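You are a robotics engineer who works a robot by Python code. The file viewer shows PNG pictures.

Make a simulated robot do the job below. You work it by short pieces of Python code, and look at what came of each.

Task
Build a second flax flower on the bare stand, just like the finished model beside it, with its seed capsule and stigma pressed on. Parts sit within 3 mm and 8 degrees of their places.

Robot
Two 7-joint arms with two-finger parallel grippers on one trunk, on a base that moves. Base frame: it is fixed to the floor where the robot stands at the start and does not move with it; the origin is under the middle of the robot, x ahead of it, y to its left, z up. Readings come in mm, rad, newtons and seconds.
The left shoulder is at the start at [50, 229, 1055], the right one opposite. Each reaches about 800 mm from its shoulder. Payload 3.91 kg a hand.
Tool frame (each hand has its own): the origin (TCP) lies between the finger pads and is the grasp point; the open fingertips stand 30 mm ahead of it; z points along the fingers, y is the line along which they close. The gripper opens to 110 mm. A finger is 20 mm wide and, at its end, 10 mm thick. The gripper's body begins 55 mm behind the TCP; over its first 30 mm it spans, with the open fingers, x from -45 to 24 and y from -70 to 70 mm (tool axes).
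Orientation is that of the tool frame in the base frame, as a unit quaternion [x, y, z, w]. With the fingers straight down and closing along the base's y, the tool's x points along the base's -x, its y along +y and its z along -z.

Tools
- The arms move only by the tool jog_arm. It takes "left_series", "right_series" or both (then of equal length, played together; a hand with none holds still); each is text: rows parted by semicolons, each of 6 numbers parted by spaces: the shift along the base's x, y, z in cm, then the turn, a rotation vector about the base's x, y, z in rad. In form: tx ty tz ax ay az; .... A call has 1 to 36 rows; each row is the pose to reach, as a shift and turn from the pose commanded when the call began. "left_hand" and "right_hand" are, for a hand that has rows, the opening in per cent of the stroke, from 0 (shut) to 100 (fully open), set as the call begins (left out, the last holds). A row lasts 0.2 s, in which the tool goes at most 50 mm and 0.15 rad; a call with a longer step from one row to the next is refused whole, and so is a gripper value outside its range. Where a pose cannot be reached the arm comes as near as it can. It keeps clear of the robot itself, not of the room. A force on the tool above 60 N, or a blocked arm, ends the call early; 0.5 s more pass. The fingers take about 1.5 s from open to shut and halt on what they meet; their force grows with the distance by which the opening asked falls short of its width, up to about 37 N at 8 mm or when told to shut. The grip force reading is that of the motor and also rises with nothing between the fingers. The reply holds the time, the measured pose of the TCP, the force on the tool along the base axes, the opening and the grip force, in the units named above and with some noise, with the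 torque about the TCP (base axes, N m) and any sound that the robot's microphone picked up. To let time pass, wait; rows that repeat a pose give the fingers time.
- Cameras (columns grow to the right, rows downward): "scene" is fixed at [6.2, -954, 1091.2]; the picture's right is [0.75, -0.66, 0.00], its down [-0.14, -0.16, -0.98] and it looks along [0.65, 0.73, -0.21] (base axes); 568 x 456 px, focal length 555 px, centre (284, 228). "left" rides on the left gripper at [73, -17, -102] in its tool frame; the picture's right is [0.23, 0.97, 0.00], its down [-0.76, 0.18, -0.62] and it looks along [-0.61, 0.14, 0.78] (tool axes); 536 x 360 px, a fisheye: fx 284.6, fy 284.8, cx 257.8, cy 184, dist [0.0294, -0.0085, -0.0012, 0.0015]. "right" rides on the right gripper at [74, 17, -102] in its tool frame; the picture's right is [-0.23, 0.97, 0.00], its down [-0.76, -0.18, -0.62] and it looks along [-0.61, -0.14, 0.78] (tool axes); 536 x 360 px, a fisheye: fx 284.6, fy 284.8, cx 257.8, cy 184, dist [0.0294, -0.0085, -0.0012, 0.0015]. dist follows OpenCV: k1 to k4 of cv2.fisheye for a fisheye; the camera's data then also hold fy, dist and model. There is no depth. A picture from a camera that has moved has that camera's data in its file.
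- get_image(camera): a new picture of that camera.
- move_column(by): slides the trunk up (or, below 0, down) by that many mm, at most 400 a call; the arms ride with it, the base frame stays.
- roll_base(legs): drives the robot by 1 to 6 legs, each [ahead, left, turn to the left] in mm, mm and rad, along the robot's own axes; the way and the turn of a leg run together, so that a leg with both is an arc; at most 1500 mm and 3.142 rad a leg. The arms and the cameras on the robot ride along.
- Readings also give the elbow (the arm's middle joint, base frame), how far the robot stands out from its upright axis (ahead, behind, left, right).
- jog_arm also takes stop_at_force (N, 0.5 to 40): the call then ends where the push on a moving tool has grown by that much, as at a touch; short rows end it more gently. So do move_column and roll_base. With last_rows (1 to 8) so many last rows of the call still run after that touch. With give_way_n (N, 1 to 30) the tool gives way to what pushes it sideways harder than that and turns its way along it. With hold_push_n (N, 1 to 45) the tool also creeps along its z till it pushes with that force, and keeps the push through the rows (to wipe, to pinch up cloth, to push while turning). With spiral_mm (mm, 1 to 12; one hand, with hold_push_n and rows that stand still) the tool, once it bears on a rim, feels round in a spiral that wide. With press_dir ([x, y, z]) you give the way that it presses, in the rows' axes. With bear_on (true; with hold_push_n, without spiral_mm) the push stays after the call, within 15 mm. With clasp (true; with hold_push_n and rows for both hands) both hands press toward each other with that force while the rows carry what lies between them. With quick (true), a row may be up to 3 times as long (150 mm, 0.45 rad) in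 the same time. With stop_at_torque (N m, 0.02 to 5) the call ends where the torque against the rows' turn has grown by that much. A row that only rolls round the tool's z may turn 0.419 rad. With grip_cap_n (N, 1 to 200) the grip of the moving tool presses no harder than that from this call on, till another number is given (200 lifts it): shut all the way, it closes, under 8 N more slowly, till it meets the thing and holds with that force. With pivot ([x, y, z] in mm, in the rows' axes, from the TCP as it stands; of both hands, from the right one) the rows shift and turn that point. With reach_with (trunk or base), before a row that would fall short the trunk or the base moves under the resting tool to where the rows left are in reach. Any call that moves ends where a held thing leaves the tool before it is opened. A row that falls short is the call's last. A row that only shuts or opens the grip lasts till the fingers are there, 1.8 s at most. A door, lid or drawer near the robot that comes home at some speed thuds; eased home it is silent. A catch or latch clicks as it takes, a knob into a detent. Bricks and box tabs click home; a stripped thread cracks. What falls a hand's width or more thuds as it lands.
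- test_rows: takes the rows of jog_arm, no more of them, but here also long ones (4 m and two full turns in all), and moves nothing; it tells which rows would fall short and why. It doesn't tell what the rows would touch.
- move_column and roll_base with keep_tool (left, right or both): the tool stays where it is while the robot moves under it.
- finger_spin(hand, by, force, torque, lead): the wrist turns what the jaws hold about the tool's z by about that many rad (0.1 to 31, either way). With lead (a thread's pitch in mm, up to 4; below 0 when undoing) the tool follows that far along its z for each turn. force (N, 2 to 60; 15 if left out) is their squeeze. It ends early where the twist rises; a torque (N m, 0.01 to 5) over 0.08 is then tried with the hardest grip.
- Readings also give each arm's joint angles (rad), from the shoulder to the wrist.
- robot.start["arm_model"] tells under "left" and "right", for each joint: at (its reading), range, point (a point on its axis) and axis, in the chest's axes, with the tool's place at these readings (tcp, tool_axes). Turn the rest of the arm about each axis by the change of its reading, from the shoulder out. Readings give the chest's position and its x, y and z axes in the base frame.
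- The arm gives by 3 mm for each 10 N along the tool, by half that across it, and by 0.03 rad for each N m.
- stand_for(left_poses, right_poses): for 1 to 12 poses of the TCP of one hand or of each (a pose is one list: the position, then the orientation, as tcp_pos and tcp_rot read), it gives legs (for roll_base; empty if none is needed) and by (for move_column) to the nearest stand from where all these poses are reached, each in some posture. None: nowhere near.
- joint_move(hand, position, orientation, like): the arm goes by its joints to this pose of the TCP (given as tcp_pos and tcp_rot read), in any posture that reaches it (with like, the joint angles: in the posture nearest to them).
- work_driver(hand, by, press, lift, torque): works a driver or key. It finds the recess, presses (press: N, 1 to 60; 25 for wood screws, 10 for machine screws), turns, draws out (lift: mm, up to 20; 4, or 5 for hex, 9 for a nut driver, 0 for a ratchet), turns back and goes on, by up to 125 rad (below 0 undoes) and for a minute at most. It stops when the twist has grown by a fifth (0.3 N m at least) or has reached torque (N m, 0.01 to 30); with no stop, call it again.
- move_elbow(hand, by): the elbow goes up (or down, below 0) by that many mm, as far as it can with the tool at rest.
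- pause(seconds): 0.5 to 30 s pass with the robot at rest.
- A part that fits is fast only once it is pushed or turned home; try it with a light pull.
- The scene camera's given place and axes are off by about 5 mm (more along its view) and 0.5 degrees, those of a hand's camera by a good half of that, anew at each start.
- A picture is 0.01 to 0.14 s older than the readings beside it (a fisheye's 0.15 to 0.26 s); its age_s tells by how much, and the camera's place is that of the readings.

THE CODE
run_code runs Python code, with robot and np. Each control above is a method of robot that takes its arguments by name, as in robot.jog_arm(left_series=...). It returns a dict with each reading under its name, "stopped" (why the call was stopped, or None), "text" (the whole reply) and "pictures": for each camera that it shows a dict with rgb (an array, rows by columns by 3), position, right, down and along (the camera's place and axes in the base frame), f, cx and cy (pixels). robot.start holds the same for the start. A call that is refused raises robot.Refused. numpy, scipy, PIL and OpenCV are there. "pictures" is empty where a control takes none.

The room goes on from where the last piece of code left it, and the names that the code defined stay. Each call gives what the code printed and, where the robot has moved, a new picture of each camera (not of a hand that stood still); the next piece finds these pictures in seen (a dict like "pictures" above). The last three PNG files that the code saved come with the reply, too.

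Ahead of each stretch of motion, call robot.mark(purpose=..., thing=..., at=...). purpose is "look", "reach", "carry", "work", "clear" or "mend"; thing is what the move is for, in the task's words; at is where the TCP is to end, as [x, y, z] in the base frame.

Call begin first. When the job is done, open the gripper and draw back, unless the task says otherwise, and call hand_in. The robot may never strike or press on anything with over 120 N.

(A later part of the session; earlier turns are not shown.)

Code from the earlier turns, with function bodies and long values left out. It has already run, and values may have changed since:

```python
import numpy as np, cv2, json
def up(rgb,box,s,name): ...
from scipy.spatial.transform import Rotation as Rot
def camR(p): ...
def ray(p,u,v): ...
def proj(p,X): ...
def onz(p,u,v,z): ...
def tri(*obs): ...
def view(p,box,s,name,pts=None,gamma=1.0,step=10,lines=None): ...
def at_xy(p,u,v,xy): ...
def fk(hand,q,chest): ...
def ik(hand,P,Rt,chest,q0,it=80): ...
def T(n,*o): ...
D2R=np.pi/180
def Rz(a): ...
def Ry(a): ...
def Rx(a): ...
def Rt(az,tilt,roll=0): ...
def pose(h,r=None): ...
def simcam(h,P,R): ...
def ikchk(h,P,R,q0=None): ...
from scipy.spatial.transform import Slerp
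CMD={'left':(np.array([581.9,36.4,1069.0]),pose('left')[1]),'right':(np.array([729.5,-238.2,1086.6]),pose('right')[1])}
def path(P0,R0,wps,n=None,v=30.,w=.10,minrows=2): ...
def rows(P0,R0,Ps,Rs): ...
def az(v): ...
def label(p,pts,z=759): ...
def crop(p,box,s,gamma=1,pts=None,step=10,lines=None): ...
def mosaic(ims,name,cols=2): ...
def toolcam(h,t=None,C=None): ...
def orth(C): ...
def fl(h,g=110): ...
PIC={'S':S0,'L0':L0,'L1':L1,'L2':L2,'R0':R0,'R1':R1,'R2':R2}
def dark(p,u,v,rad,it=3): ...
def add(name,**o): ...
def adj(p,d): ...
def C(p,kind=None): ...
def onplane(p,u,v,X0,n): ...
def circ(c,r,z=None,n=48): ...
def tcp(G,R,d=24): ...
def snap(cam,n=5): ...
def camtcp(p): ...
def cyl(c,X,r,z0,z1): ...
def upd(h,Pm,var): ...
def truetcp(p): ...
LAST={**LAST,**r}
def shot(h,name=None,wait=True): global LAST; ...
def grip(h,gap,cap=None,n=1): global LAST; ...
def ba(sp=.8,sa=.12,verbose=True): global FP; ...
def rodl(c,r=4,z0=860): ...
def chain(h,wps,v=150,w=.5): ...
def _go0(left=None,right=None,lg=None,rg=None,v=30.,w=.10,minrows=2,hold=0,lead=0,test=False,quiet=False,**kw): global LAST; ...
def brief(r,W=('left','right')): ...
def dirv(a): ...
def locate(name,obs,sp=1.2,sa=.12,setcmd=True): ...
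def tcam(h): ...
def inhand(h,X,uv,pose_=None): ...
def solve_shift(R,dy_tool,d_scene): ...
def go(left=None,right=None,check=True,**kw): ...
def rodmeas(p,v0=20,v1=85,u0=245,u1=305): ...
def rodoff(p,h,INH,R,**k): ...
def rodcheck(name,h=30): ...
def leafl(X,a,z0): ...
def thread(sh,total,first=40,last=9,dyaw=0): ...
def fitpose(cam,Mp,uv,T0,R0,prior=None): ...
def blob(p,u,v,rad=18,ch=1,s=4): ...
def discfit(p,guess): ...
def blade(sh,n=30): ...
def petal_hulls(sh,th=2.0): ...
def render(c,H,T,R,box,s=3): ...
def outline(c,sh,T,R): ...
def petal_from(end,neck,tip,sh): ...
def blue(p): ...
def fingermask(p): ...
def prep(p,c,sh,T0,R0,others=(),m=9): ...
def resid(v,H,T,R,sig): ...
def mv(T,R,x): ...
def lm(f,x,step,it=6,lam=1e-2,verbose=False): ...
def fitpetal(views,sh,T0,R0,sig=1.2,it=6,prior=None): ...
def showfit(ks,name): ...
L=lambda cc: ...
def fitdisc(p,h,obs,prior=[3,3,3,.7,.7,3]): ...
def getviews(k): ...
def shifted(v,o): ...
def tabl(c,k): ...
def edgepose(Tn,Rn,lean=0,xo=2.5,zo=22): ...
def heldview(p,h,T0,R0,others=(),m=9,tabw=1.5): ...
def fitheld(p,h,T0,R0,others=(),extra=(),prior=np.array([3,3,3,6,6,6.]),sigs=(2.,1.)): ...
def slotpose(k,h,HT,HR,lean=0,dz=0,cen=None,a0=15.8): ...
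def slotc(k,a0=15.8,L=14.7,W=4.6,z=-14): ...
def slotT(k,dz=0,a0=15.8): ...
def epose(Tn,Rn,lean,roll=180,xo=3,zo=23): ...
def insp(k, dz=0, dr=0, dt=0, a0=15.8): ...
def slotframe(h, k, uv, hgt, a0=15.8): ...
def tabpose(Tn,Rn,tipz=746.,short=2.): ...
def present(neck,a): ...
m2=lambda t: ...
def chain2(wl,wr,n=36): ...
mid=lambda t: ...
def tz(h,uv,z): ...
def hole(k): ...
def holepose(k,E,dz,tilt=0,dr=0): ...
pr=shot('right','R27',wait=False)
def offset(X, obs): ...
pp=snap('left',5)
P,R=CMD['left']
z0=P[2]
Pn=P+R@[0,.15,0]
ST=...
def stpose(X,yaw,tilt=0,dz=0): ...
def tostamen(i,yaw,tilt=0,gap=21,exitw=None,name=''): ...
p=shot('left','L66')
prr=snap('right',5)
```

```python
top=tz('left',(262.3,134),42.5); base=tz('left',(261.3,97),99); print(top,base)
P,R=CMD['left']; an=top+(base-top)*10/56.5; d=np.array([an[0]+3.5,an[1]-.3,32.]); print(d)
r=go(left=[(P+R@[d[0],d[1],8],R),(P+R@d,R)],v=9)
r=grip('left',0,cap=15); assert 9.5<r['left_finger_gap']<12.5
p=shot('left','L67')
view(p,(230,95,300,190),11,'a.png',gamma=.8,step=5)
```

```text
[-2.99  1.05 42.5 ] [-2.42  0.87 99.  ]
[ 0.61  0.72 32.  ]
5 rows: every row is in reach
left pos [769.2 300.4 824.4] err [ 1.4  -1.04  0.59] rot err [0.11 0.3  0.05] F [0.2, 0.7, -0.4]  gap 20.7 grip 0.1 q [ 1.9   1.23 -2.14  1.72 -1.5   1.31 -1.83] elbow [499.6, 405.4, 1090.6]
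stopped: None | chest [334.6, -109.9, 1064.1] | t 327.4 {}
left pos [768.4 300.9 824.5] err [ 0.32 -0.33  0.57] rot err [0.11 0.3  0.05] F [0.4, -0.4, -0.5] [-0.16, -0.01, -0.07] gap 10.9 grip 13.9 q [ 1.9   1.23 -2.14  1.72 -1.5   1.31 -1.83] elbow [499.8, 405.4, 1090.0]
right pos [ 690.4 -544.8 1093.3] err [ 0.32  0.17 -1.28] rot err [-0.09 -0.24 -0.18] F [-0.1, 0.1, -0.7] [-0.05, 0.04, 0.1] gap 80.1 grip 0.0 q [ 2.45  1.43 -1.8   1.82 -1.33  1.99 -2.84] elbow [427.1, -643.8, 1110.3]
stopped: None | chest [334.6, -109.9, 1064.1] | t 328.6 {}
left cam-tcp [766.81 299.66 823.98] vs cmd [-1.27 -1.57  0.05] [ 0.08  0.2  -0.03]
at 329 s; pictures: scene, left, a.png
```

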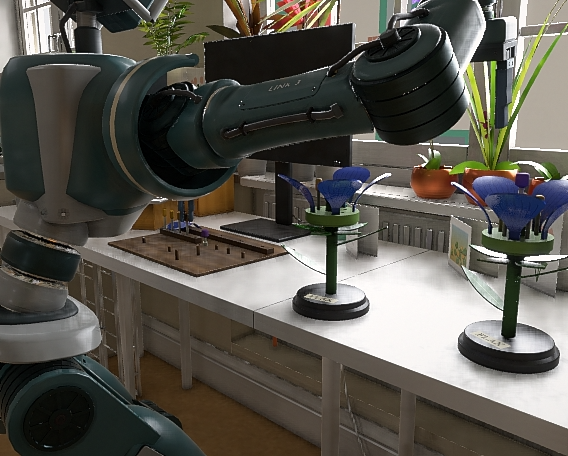

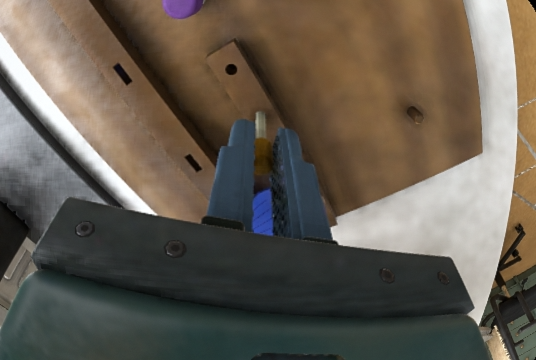

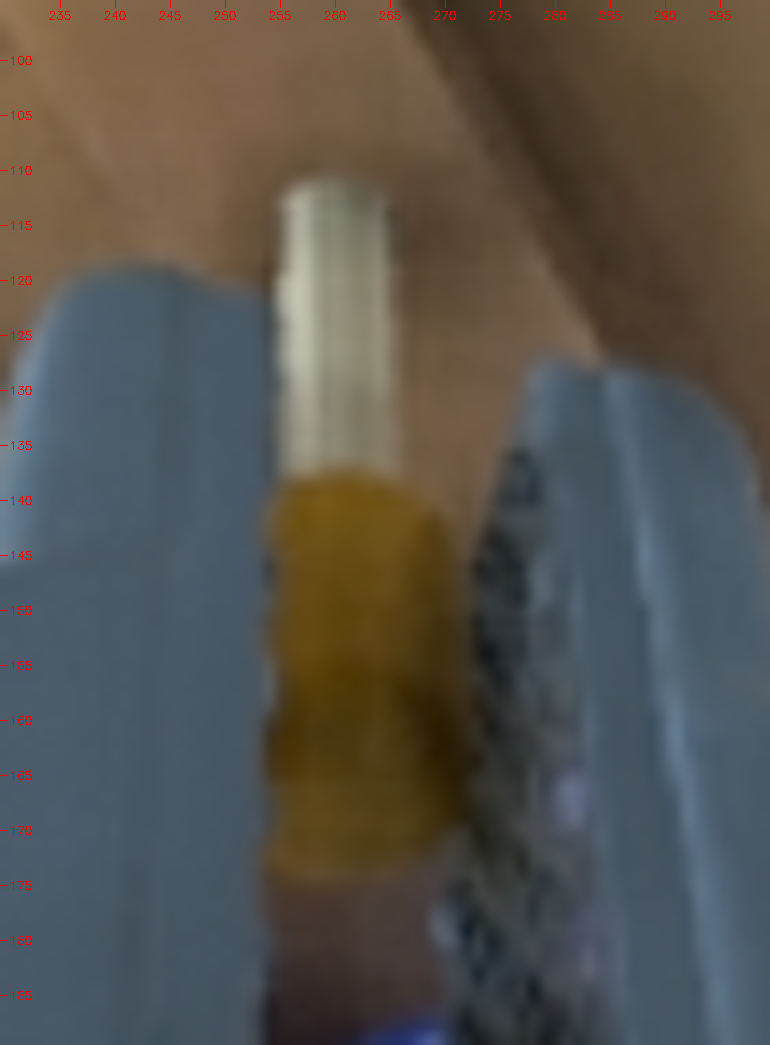

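```python
def tohole(k,E,yaw0,name,tilt=0,dz=8,via=None,off=(0,0,0)):
    P,R=CMD['left']; Pa,Ra=holepose(k,E,dz,tilt); Pa=Pa+off
    sl=Slerp([0,1],Rot.from_matrix([R,Ra])); mid=lambda t:sl(t).as_matrix()
    wps=[(P+[0,0,24],R),(P+[0,-8,66],R),(np.array([750,60,975.]),mid(.45))]+via(Pa,Ra,mid)+[(Pa,Ra)]
    t=chain('left',wps+[holepose(k,E,-17,tilt)]); print(t); assert 'every row' in t
    robot.mark(purpose='carry',thing=name+' stamen to its hole in the disc',at=[float(x) for x in holepose(k,E,-16,tilt)[0]])
    return go(left=wps,v=24,w=.08)
E=np.array([-3.,.2,82.2])
r=tohole(2,E,50,'second',via=lambda Pa,Ra,mid:[(np.array([700,-160,1060.]),mid(.85)),(Pa+[2,32,64],Ra),(Pa+[0,2,46],Ra)])
p=shot('left','L68'); pp=snap('left',5)
view(pp,(200,60,330,160),8,'a.png',gamma=.8,step=5)
s=snap('scene',5); view(s,(310,190,340,220),30,'b.png',gamma=.7,step=2,pts=[proj(C(s),hole(2))])
```

```text
every row is in reach
36 rows: every row is in reach
left pos [ 679.5 -296.3  999.9] err [-0.72 -1.15 -0.6 ] rot err [ 0.37 -0.18  0.22] F [-0.5, 0.0, 1.0]  gap 10.9 grip 15.0 q [ 2.09 -0.33 -1.7   1.2  -1.01  1.49 -1.37] elbow [635.4, -2.4, 1203.7]
stopped: None | chest [334.2, -110.8, 1066.3] | t 336.7 {}
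left cam-tcp [ 679.51 -295.54 1000.74] vs cmd [-0.59 -0.19  0.34] [ 0.26 -0.05  0.1 ]
at 337 s; pictures: scene, left, a.png, b.png
```

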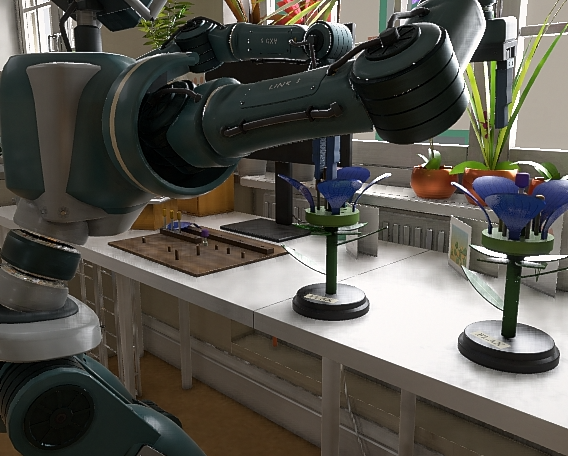

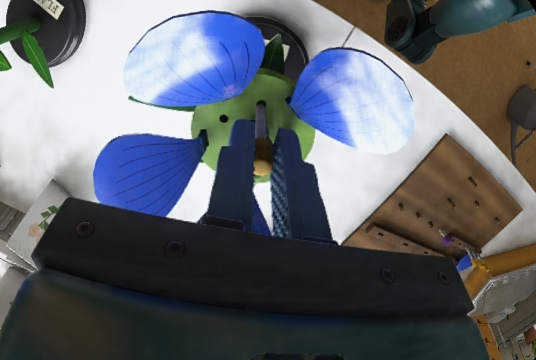

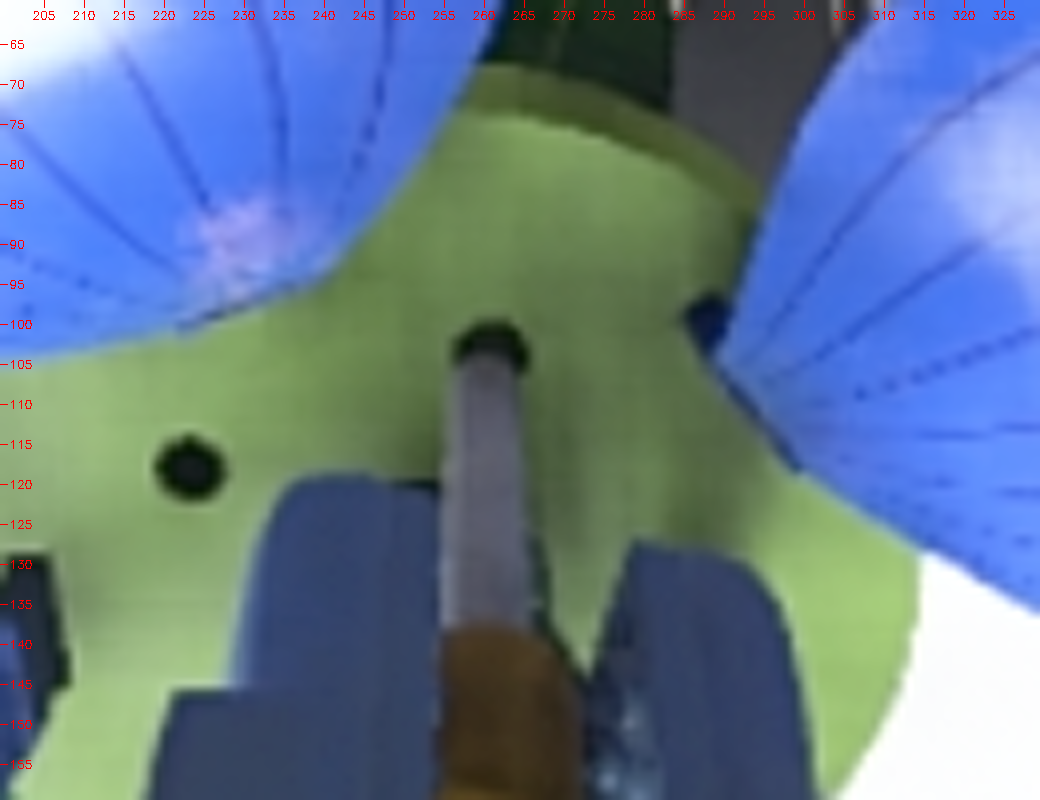

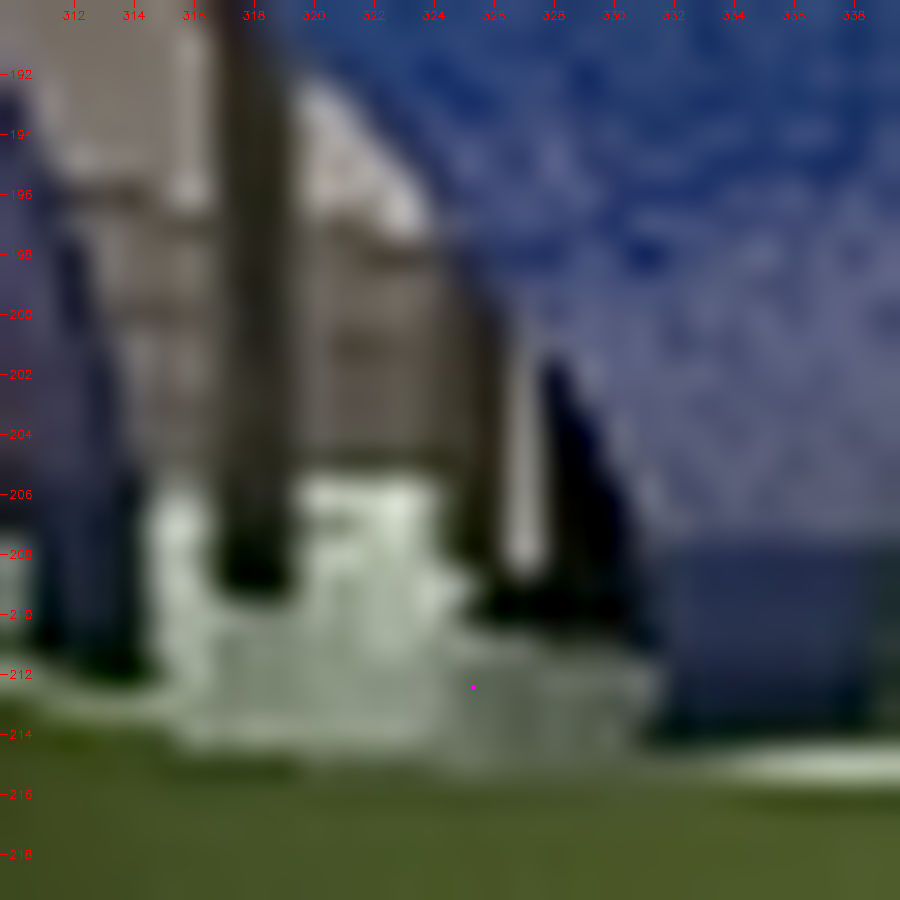

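```python
view(pp,(248,92,276,122),30,'a.png',gamma=.7,step=2)
d=offset(hole(2),[(C(p),(260.9,103.7),(260.0,107.3),1),(C(s),proj(C(s),hole(2))+[0,-.2],(325.9,208.2),.7)])
print(CMD['left'][1].T@d)
```

```text
offset [ 0.17 -0.72  7.1 ] res [-0.04  0.01 -0.15  0.01]
[ 0.04 -0.74 -7.1 ]
at 337 s; pictures: a.png
```

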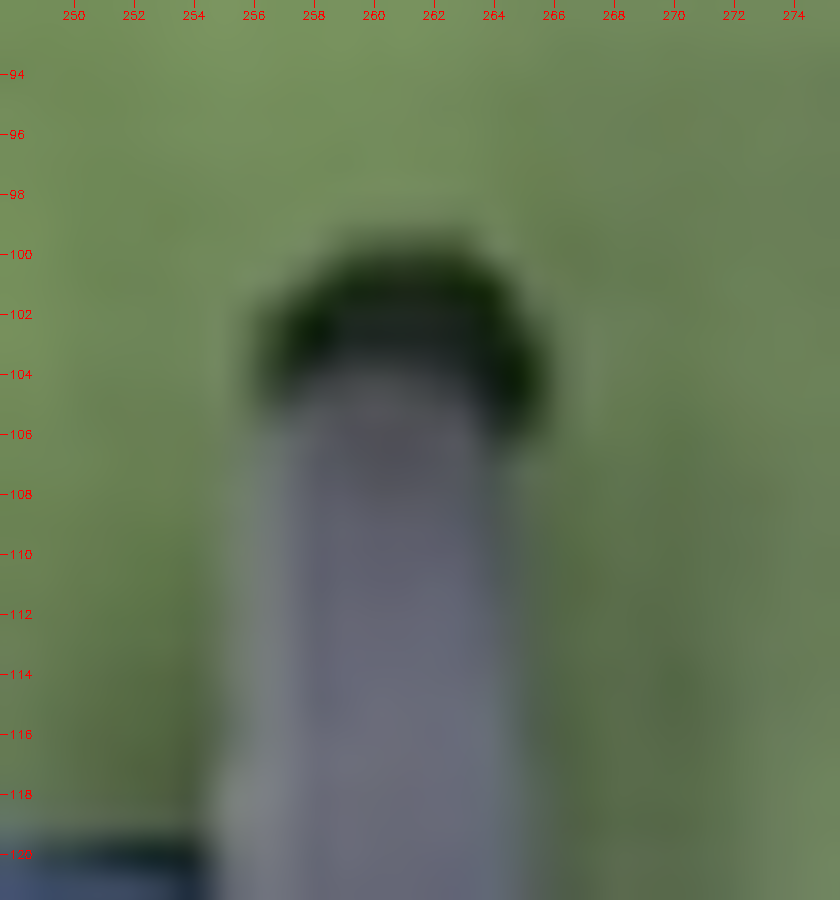

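```python
P,R=CMD['left']; Pn=P+[-.15,.65,-5]
r=go(left=[(Pn,R)],v=3)
p=shot('left','L69'); pp=snap('left',5)
view(pp,(248,92,276,122),30,'a.png',gamma=.7,step=2)
print(blob(PIC['L68'],223.3,118,9),blob(pp,222,121,9))
s=snap('scene',5); view(s,(310,190,340,220),30,'b.png',gamma=.7,step=2,pts=[proj(C(s),hole(2))])
```

```text
3 rows: every row is in reach
left pos [ 679.8 -294.3  994.6] err [-0.14  0.4  -0.79] rot err [ 0.36 -0.06  0.22] F [-0.2, 0.1, 1.0]  gap 10.9 grip 14.6 q [ 2.08 -0.33 -1.7   1.22 -1.01  1.48 -1.36] elbow [638.0, 0.7, 1206.8]
stopped: None | chest [334.2, -110.7, 1066.3] | t 338.0 {}
left cam-tcp [ 679.47 -294.55  995.95] vs cmd [-0.45  0.09  0.68] [ 0.26 -0.07  0.19]
(np.float64(223.41), np.float64(118.28)) (np.float64(221.01), np.float64(119.99))
at 339 s; pictures: scene, left, a.png, b.png
```

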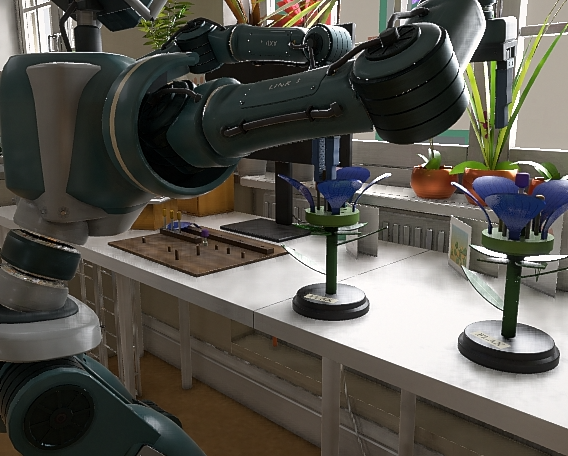

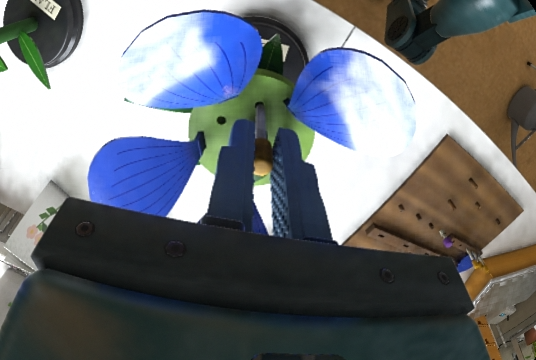

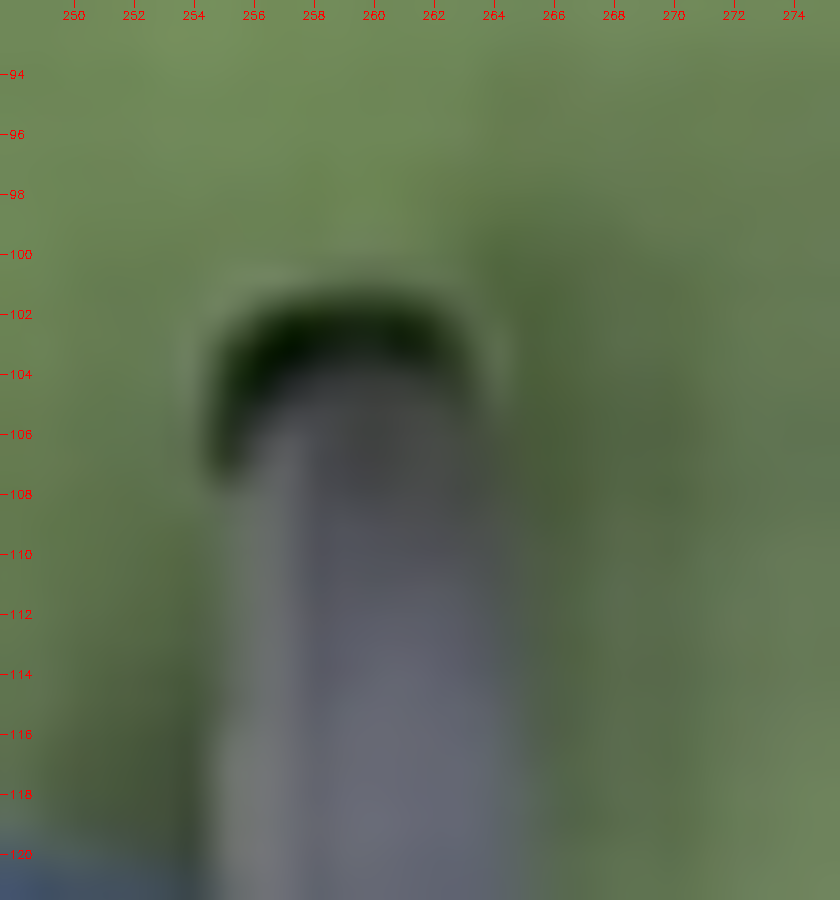

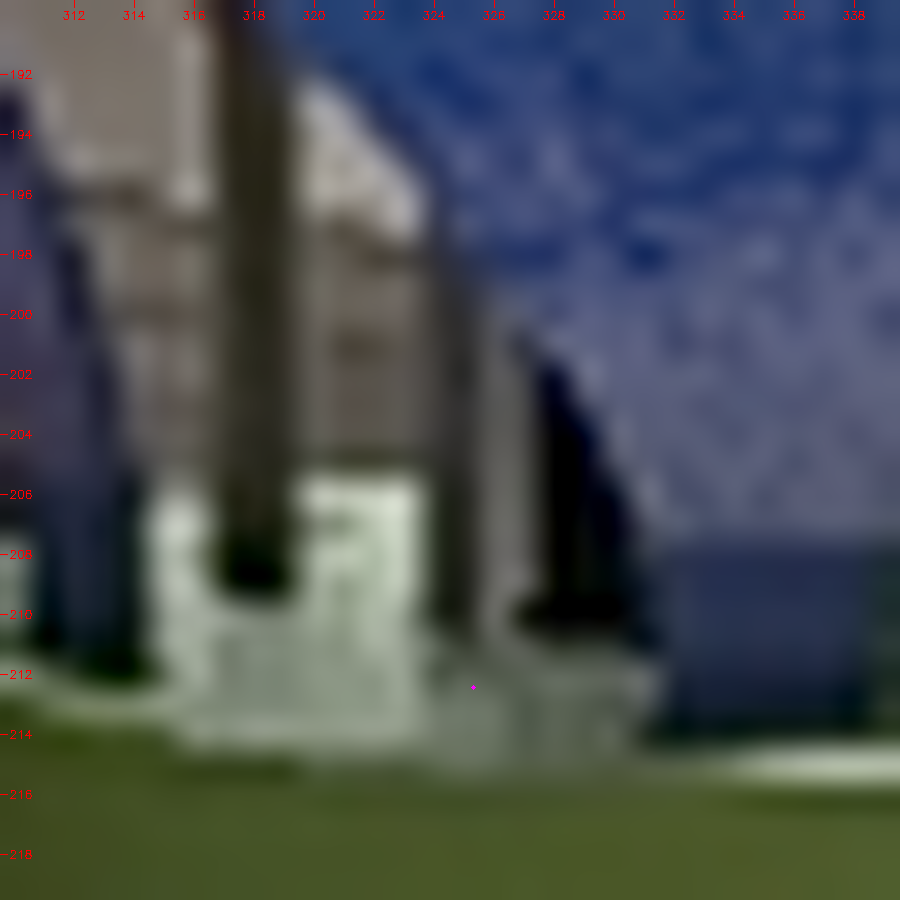

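```python
P,R=CMD['left']; z0=P[2]; Pn=P+R@[.4,-.5,0]
r=go(left=[(Pn+[0,0,-.8],R),(Pn+[0,0,-20.5],R)],v=1.4,stop_at_force=2.0)
print(z0-CMD['left'][0][2])
p=shot('left','L70'); print(LAST['left_mean force']); prr=snap('right',5)
view(p,(200,70,330,200),8,'a.png',gamma=.7,step=10); view(prr,(420,0,536,120),8,'c.png',gamma=.8)
```

```text
18 rows: every row is in reach
left pos [ 679.  -294.7  978.3] err [0. 0. 0.] rot err [0. 0. 0.] F [-1.0, -0.1, 1.3]  gap 10.9 grip 14.6 q [ 2.07 -0.33 -1.74  1.24 -1.01  1.44 -1.36] elbow [637.8, 0.3, 1198.2]
stopped: stopped in row 18 (left hand): the force on the tool changed by as much as was asked; the commanded pose now lies on the row's line, as far along as the tool got | chest [333.7, -110.4, 1064.3] | t 342.6 {}
cmd now [ 679.68 -295.23  978.28]
16.993214855926908
left cam-tcp [ 678.83 -296.15  977.81] vs cmd [-0.85 -0.91 -0.46] [ 0.2  -0.16  0.2 ]
[-0.02, -0.25, 0.74]
at 343 s; pictures: scene, left, a.png, c.png
```

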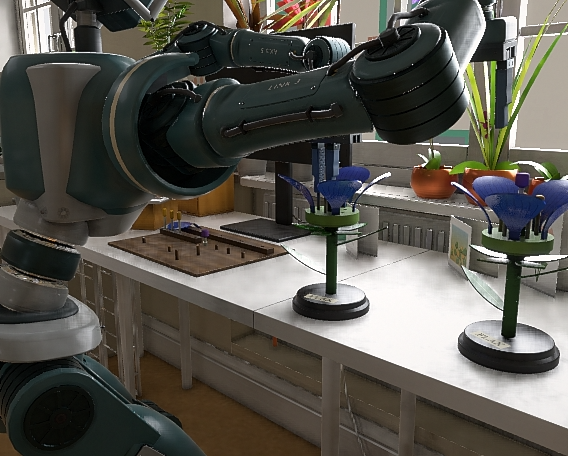

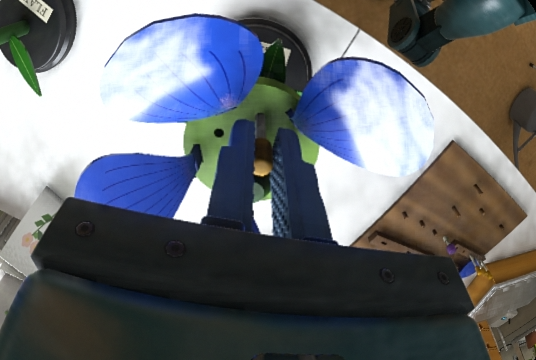

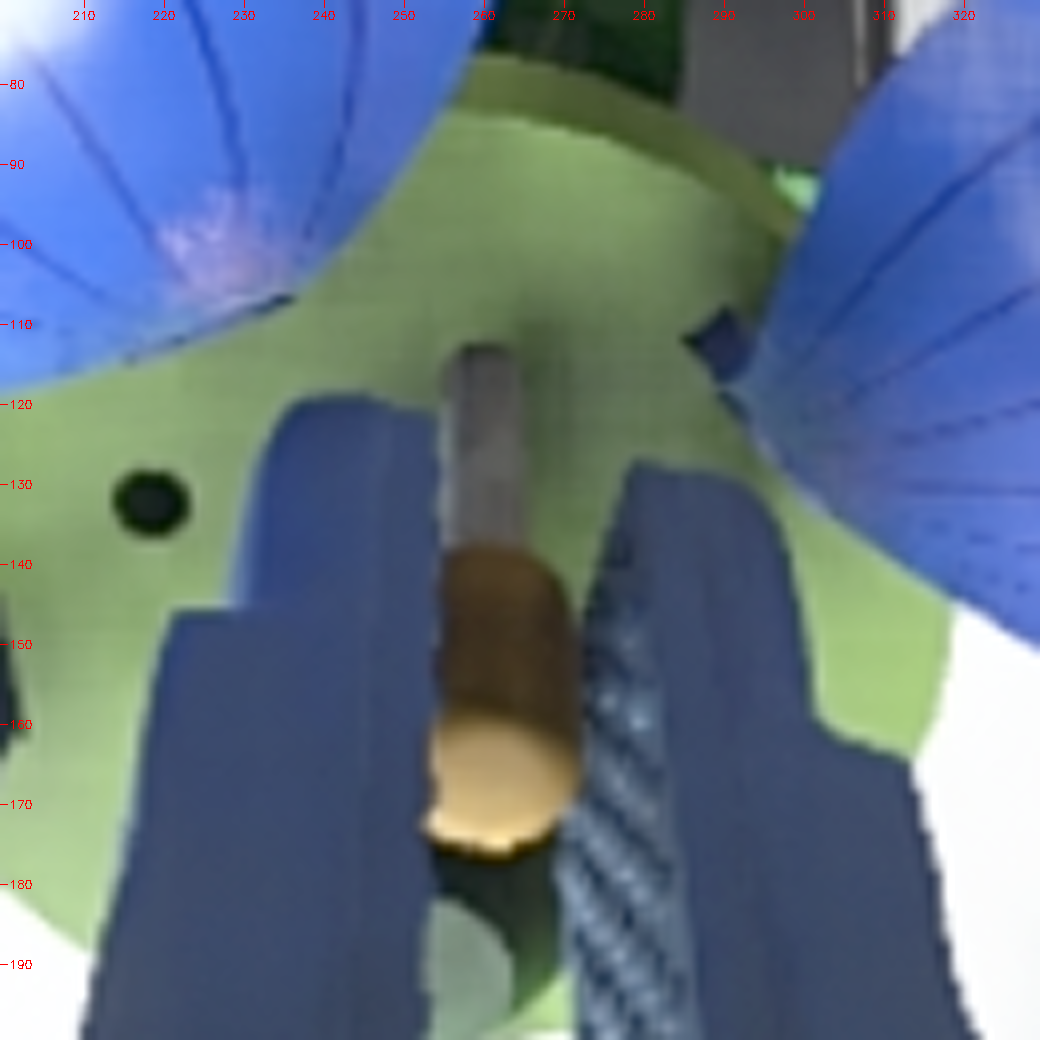

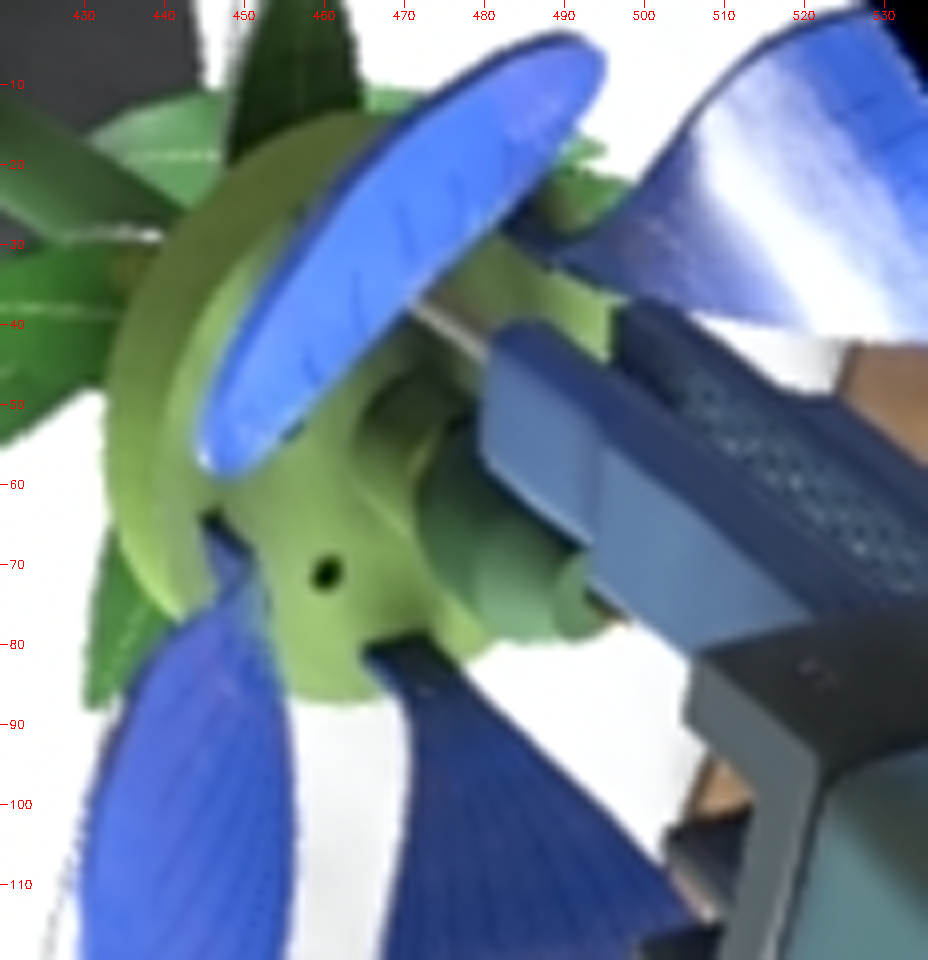

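```python
E3=np.array([-3.5-60*np.sin(8*D2R),.2,22+60*np.cos(8*D2R)])
Sg,SR=stpose(ST[2],120,-8,0); Pa,Ra=holepose(3,E3,8,-8)
P,R=CMD['left']
print(chain('left',[(P+[0,0,40],R),(np.array([740,0,1000.]),Rt(70,-4)),(Sg+[0,0,40],SR),(Sg,SR),(Sg+[0,0,60],SR),(np.array([725,-150,1060.]),Rt(95,-8)),(Pa+[0,30,62],Ra),(Pa+[0,0,45],Ra),(Pa+[0,0,-25],Ra)]))
r=tostamen(2,120,-8,gap=20,name='third')
p=shot('left','L71'); prr=snap('right',5)
view(p,(225,85,305,170),11,'a.png',gamma=.8,step=5); view(prr,(420,0,536,120),8,'c.png',gamma=.8)
```

```text
every row is in reach
every row is in reach
left pos [ 678.9 -294.7  978.3] err [-0.78  0.53  0.02] rot err [ 0.37 -0.18  0.22] F [0.7, 0.2, -0.4] [0.16, -0.18, 0.03] gap 20.0 grip 0.1 q [ 2.07 -0.33 -1.74  1.24 -1.01  1.44 -1.36] elbow [637.8, 0.3, 1198.2]
right pos [ 690.4 -544.8 1093.4] err [ 0.32  0.17 -1.18] rot err [-0.09 -0.24 -0.18] F [-0.4, 0.1, 0.2] [-0.19, -0.34, -0.46] gap 80.1 grip 0.0 q [ 2.45  1.44 -1.8   1.82 -1.33  1.99 -2.84] elbow [428.5, -646.1, 1110.7]
stopped: None | chest [333.7, -110.4, 1064.3] | t 343.7 {}
31 rows: every row is in reach
left pos [769.1 337.9 856.6] err [ 0.1  -0.75  0.33] rot err [-0.07  0.37  0.12] F [-0.6, -0.2, -0.6]  gap 20.0 grip 0.1 q [ 1.99  1.35 -2.13  1.64 -1.39  1.32 -0.81] elbow [462.6, 415.2, 1092.4]
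stopped: None | chest [334.4, -112.1, 1066.5] | t 350.3 {}
left cam-tcp [769.02 335.19 856.59] vs cmd [-0.01 -3.26  0.23] [0.04 0.2  0.14]
at 351 s; pictures: scene, left, a.png, c.png
```

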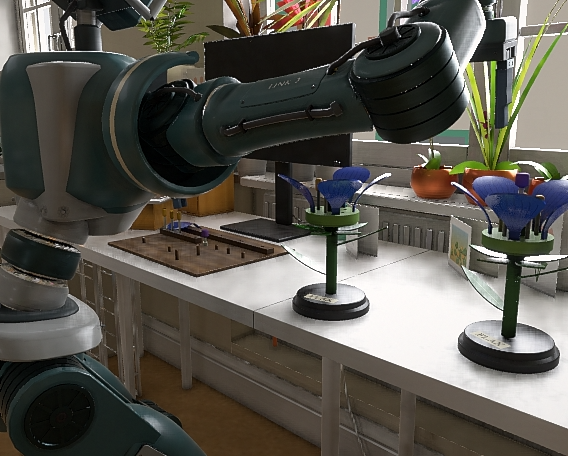

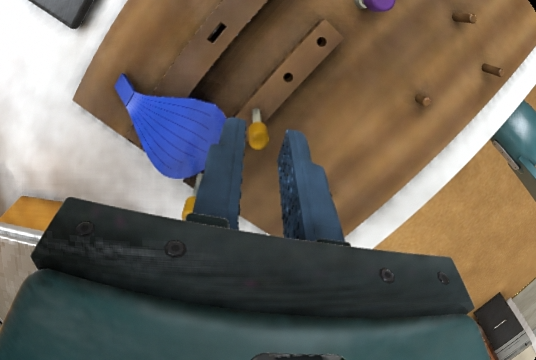

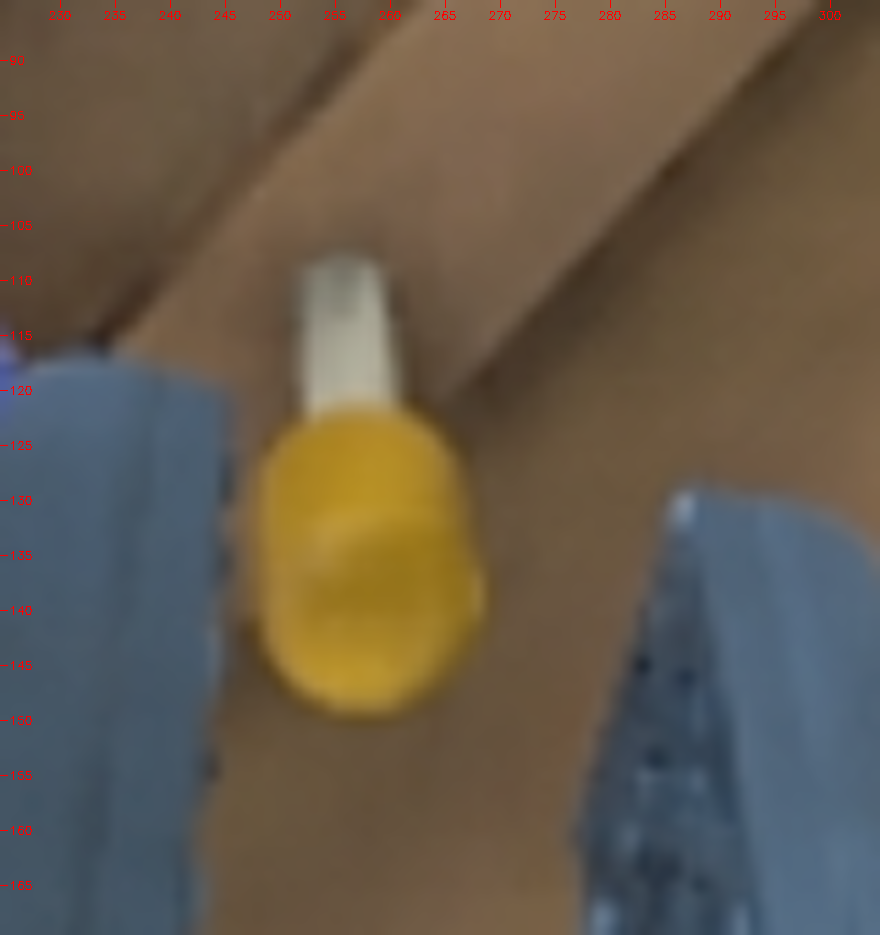

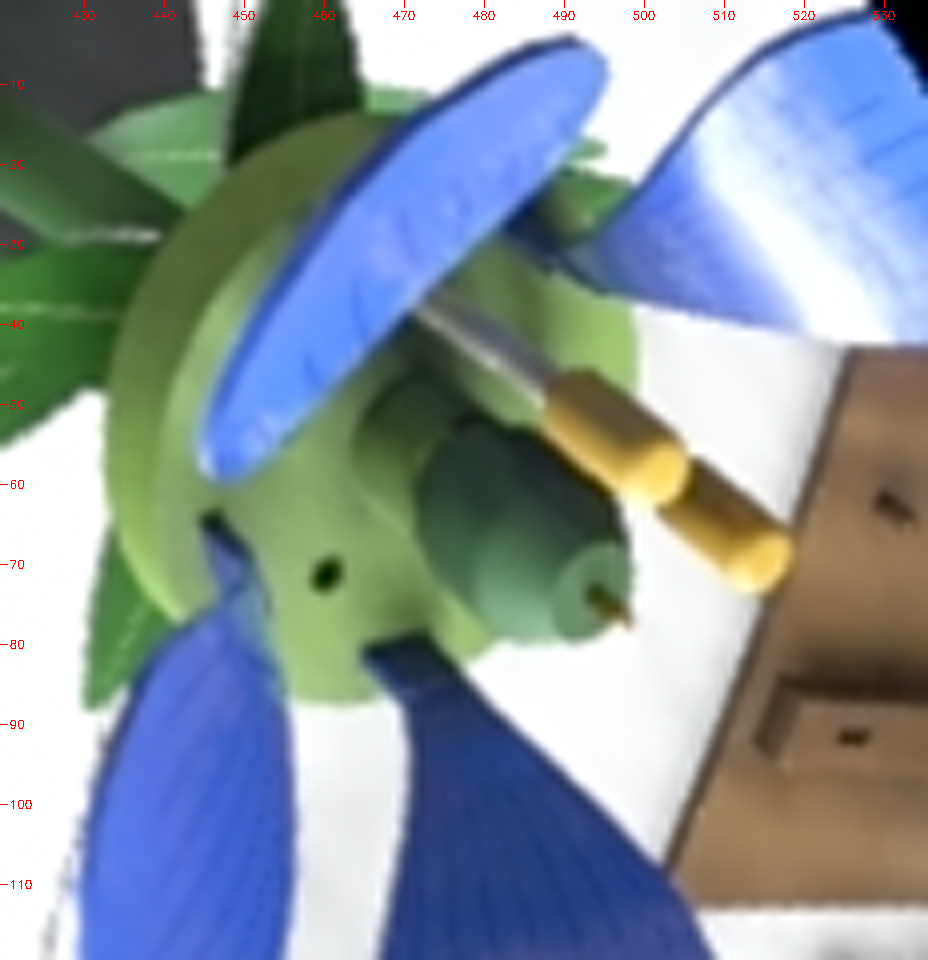

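```python
def wz(h,uv,z):
    P,R=CMD[h]; t=tcam(h); o=P+R@t['position']; d=R@ray(t,*uv); return o+d*(z-o[2])/d[2]
P,R=CMD['left']
top=wz('left',(258.2,141.3),813); base=wz('left',(255.6,111.2),756.5); print(top,base)
an=top+(base-top)*11/56.5; Pn=an-R@[-3.2,.3,22]; print(Pn-P)
r=go(left=[(np.r_[Pn[:2],P[2]-8],R),(Pn,R)],v=9)
r=grip('left',0,cap=15); assert 9.5<r['left_finger_gap']<12.5
p=shot('left','L72')
view(p,(230,105,300,200),11,'a.png',gamma=.8,step=5)
```

```text
[767.99 340.42 813.  ] [769.25 339.31 756.5 ]
[ -0.48   1.81 -32.13]
5 rows: every row is in reach
left pos [768.6 340.5 824.5] err [0.05 0.24 0.27] rot err [-0.08  0.37  0.21] F [0.1, 1.0, -0.3]  gap 20.0 grip 0.0 q [ 1.91  1.34 -2.15  1.62 -1.4   1.23 -0.82] elbow [470.1, 416.0, 1084.0]
stopped: None | chest [334.4, -112.1, 1066.5] | t 352.3 {}
left pos [768.9 340.2 824.2] err [ 0.34 -0.11 -0.09] rot err [0.12 0.26 0.13] F [0.1, 0.3, -0.3] [0.31, -0.32, -0.07] gap 10.9 grip 17.2 q [ 1.91  1.34 -2.15  1.62 -1.4   1.23 -0.82] elbow [471.7, 415.2, 1088.1]
right pos [ 690.4 -544.8 1093.3] err [ 0.32  0.17 -1.28] rot err [-0.09 -0.24 -0.18] F [0.5, -0.4, -0.6] [-0.19, -0.15, -0.01] gap 80.1 grip 0.1 q [ 2.45  1.44 -1.8   1.83 -1.33  1.99 -2.84] elbow [426.8, -638.8, 1108.6]
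stopped: None | chest [334.5, -112.1, 1066.5] | t 353.3 {}
left cam-tcp [767.65 337.75 824.4 ] vs cmd [-0.91 -2.57  0.11] [0.03 0.21 0.05]
at 354 s; pictures: scene, left, a.png
```

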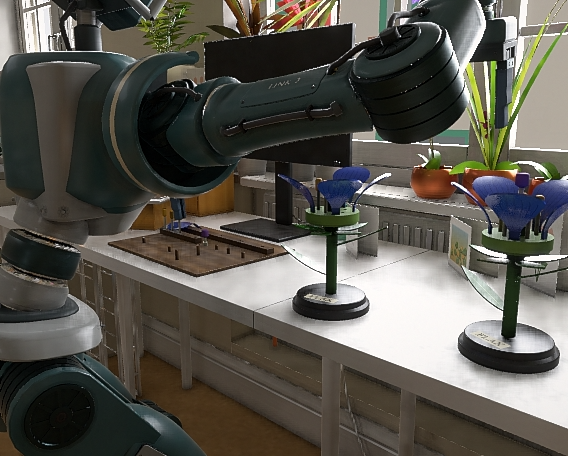

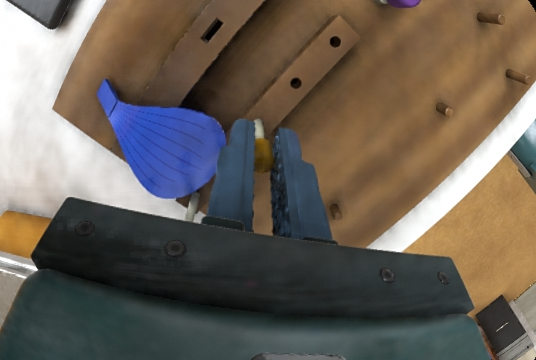

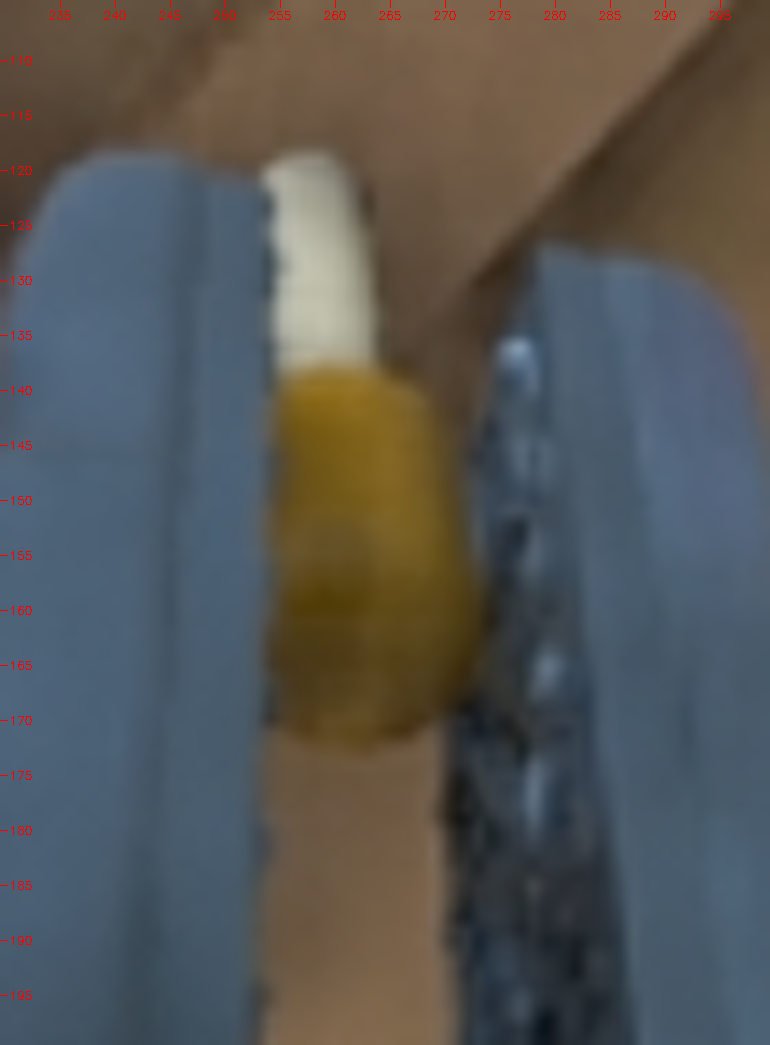

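```python
top=tz('left',(261.8,164.3),11.3); base=tz('left',(257.5,122.3),67.2); ax=(base-top)/np.linalg.norm(base-top); E=top+ax*70.7; print(top,base,E,np.degrees(np.arctan2(ax[0],ax[2])))
E[1]=0.2
r=tohole(3,E,120,'third',tilt=-8,via=lambda Pa,Ra,mid:[(np.array([722,-170,1058.]),mid(.85)),(Pa+[6,32,62],Ra),(Pa+[0,2,46],Ra)])
p=shot('left','L73'); pp=snap('left',5)
view(pp,(200,70,330,170),8,'a.png',gamma=.8,step=5)
s=snap('scene',5); view(s,(328,190,358,220),30,'b.png',gamma=.7,step=2,pts=[proj(C(s),hole(3))])
prr=snap('right',5); view(prr,(430,30,510,100),12,'c.png',gamma=.8,step=5,pts=[proj(C(pr),hole(3))])
```

```text
[-2.49  0.31 11.3 ] [-8.23 -0.56 67.2 ] [-9.71 -0.78 81.62] -5.86665343802648
every row is in reach
36 rows: every row is in reach
left pos [ 706.6 -309.8 1000. ] err [-0.08  0.33 -0.48] rot err [-0.11  0.26  0.29] F [-1.0, -1.1, -0.2]  gap 10.9 grip 16.9 q [ 2.05 -0.3  -1.71  1.17 -1.02  1.37 -0.18] elbow [645.0, 10.1, 1199.2]
stopped: None | chest [334.4, -112.0, 1066.0] | t 361.5 {}
left cam-tcp [ 705.66 -311.   1000.01] vs cmd [-1.   -0.94 -0.38] [-0.12  0.08  0.1 ]
at 362 s; pictures: scene, left, a.png, b.png, c.png
```

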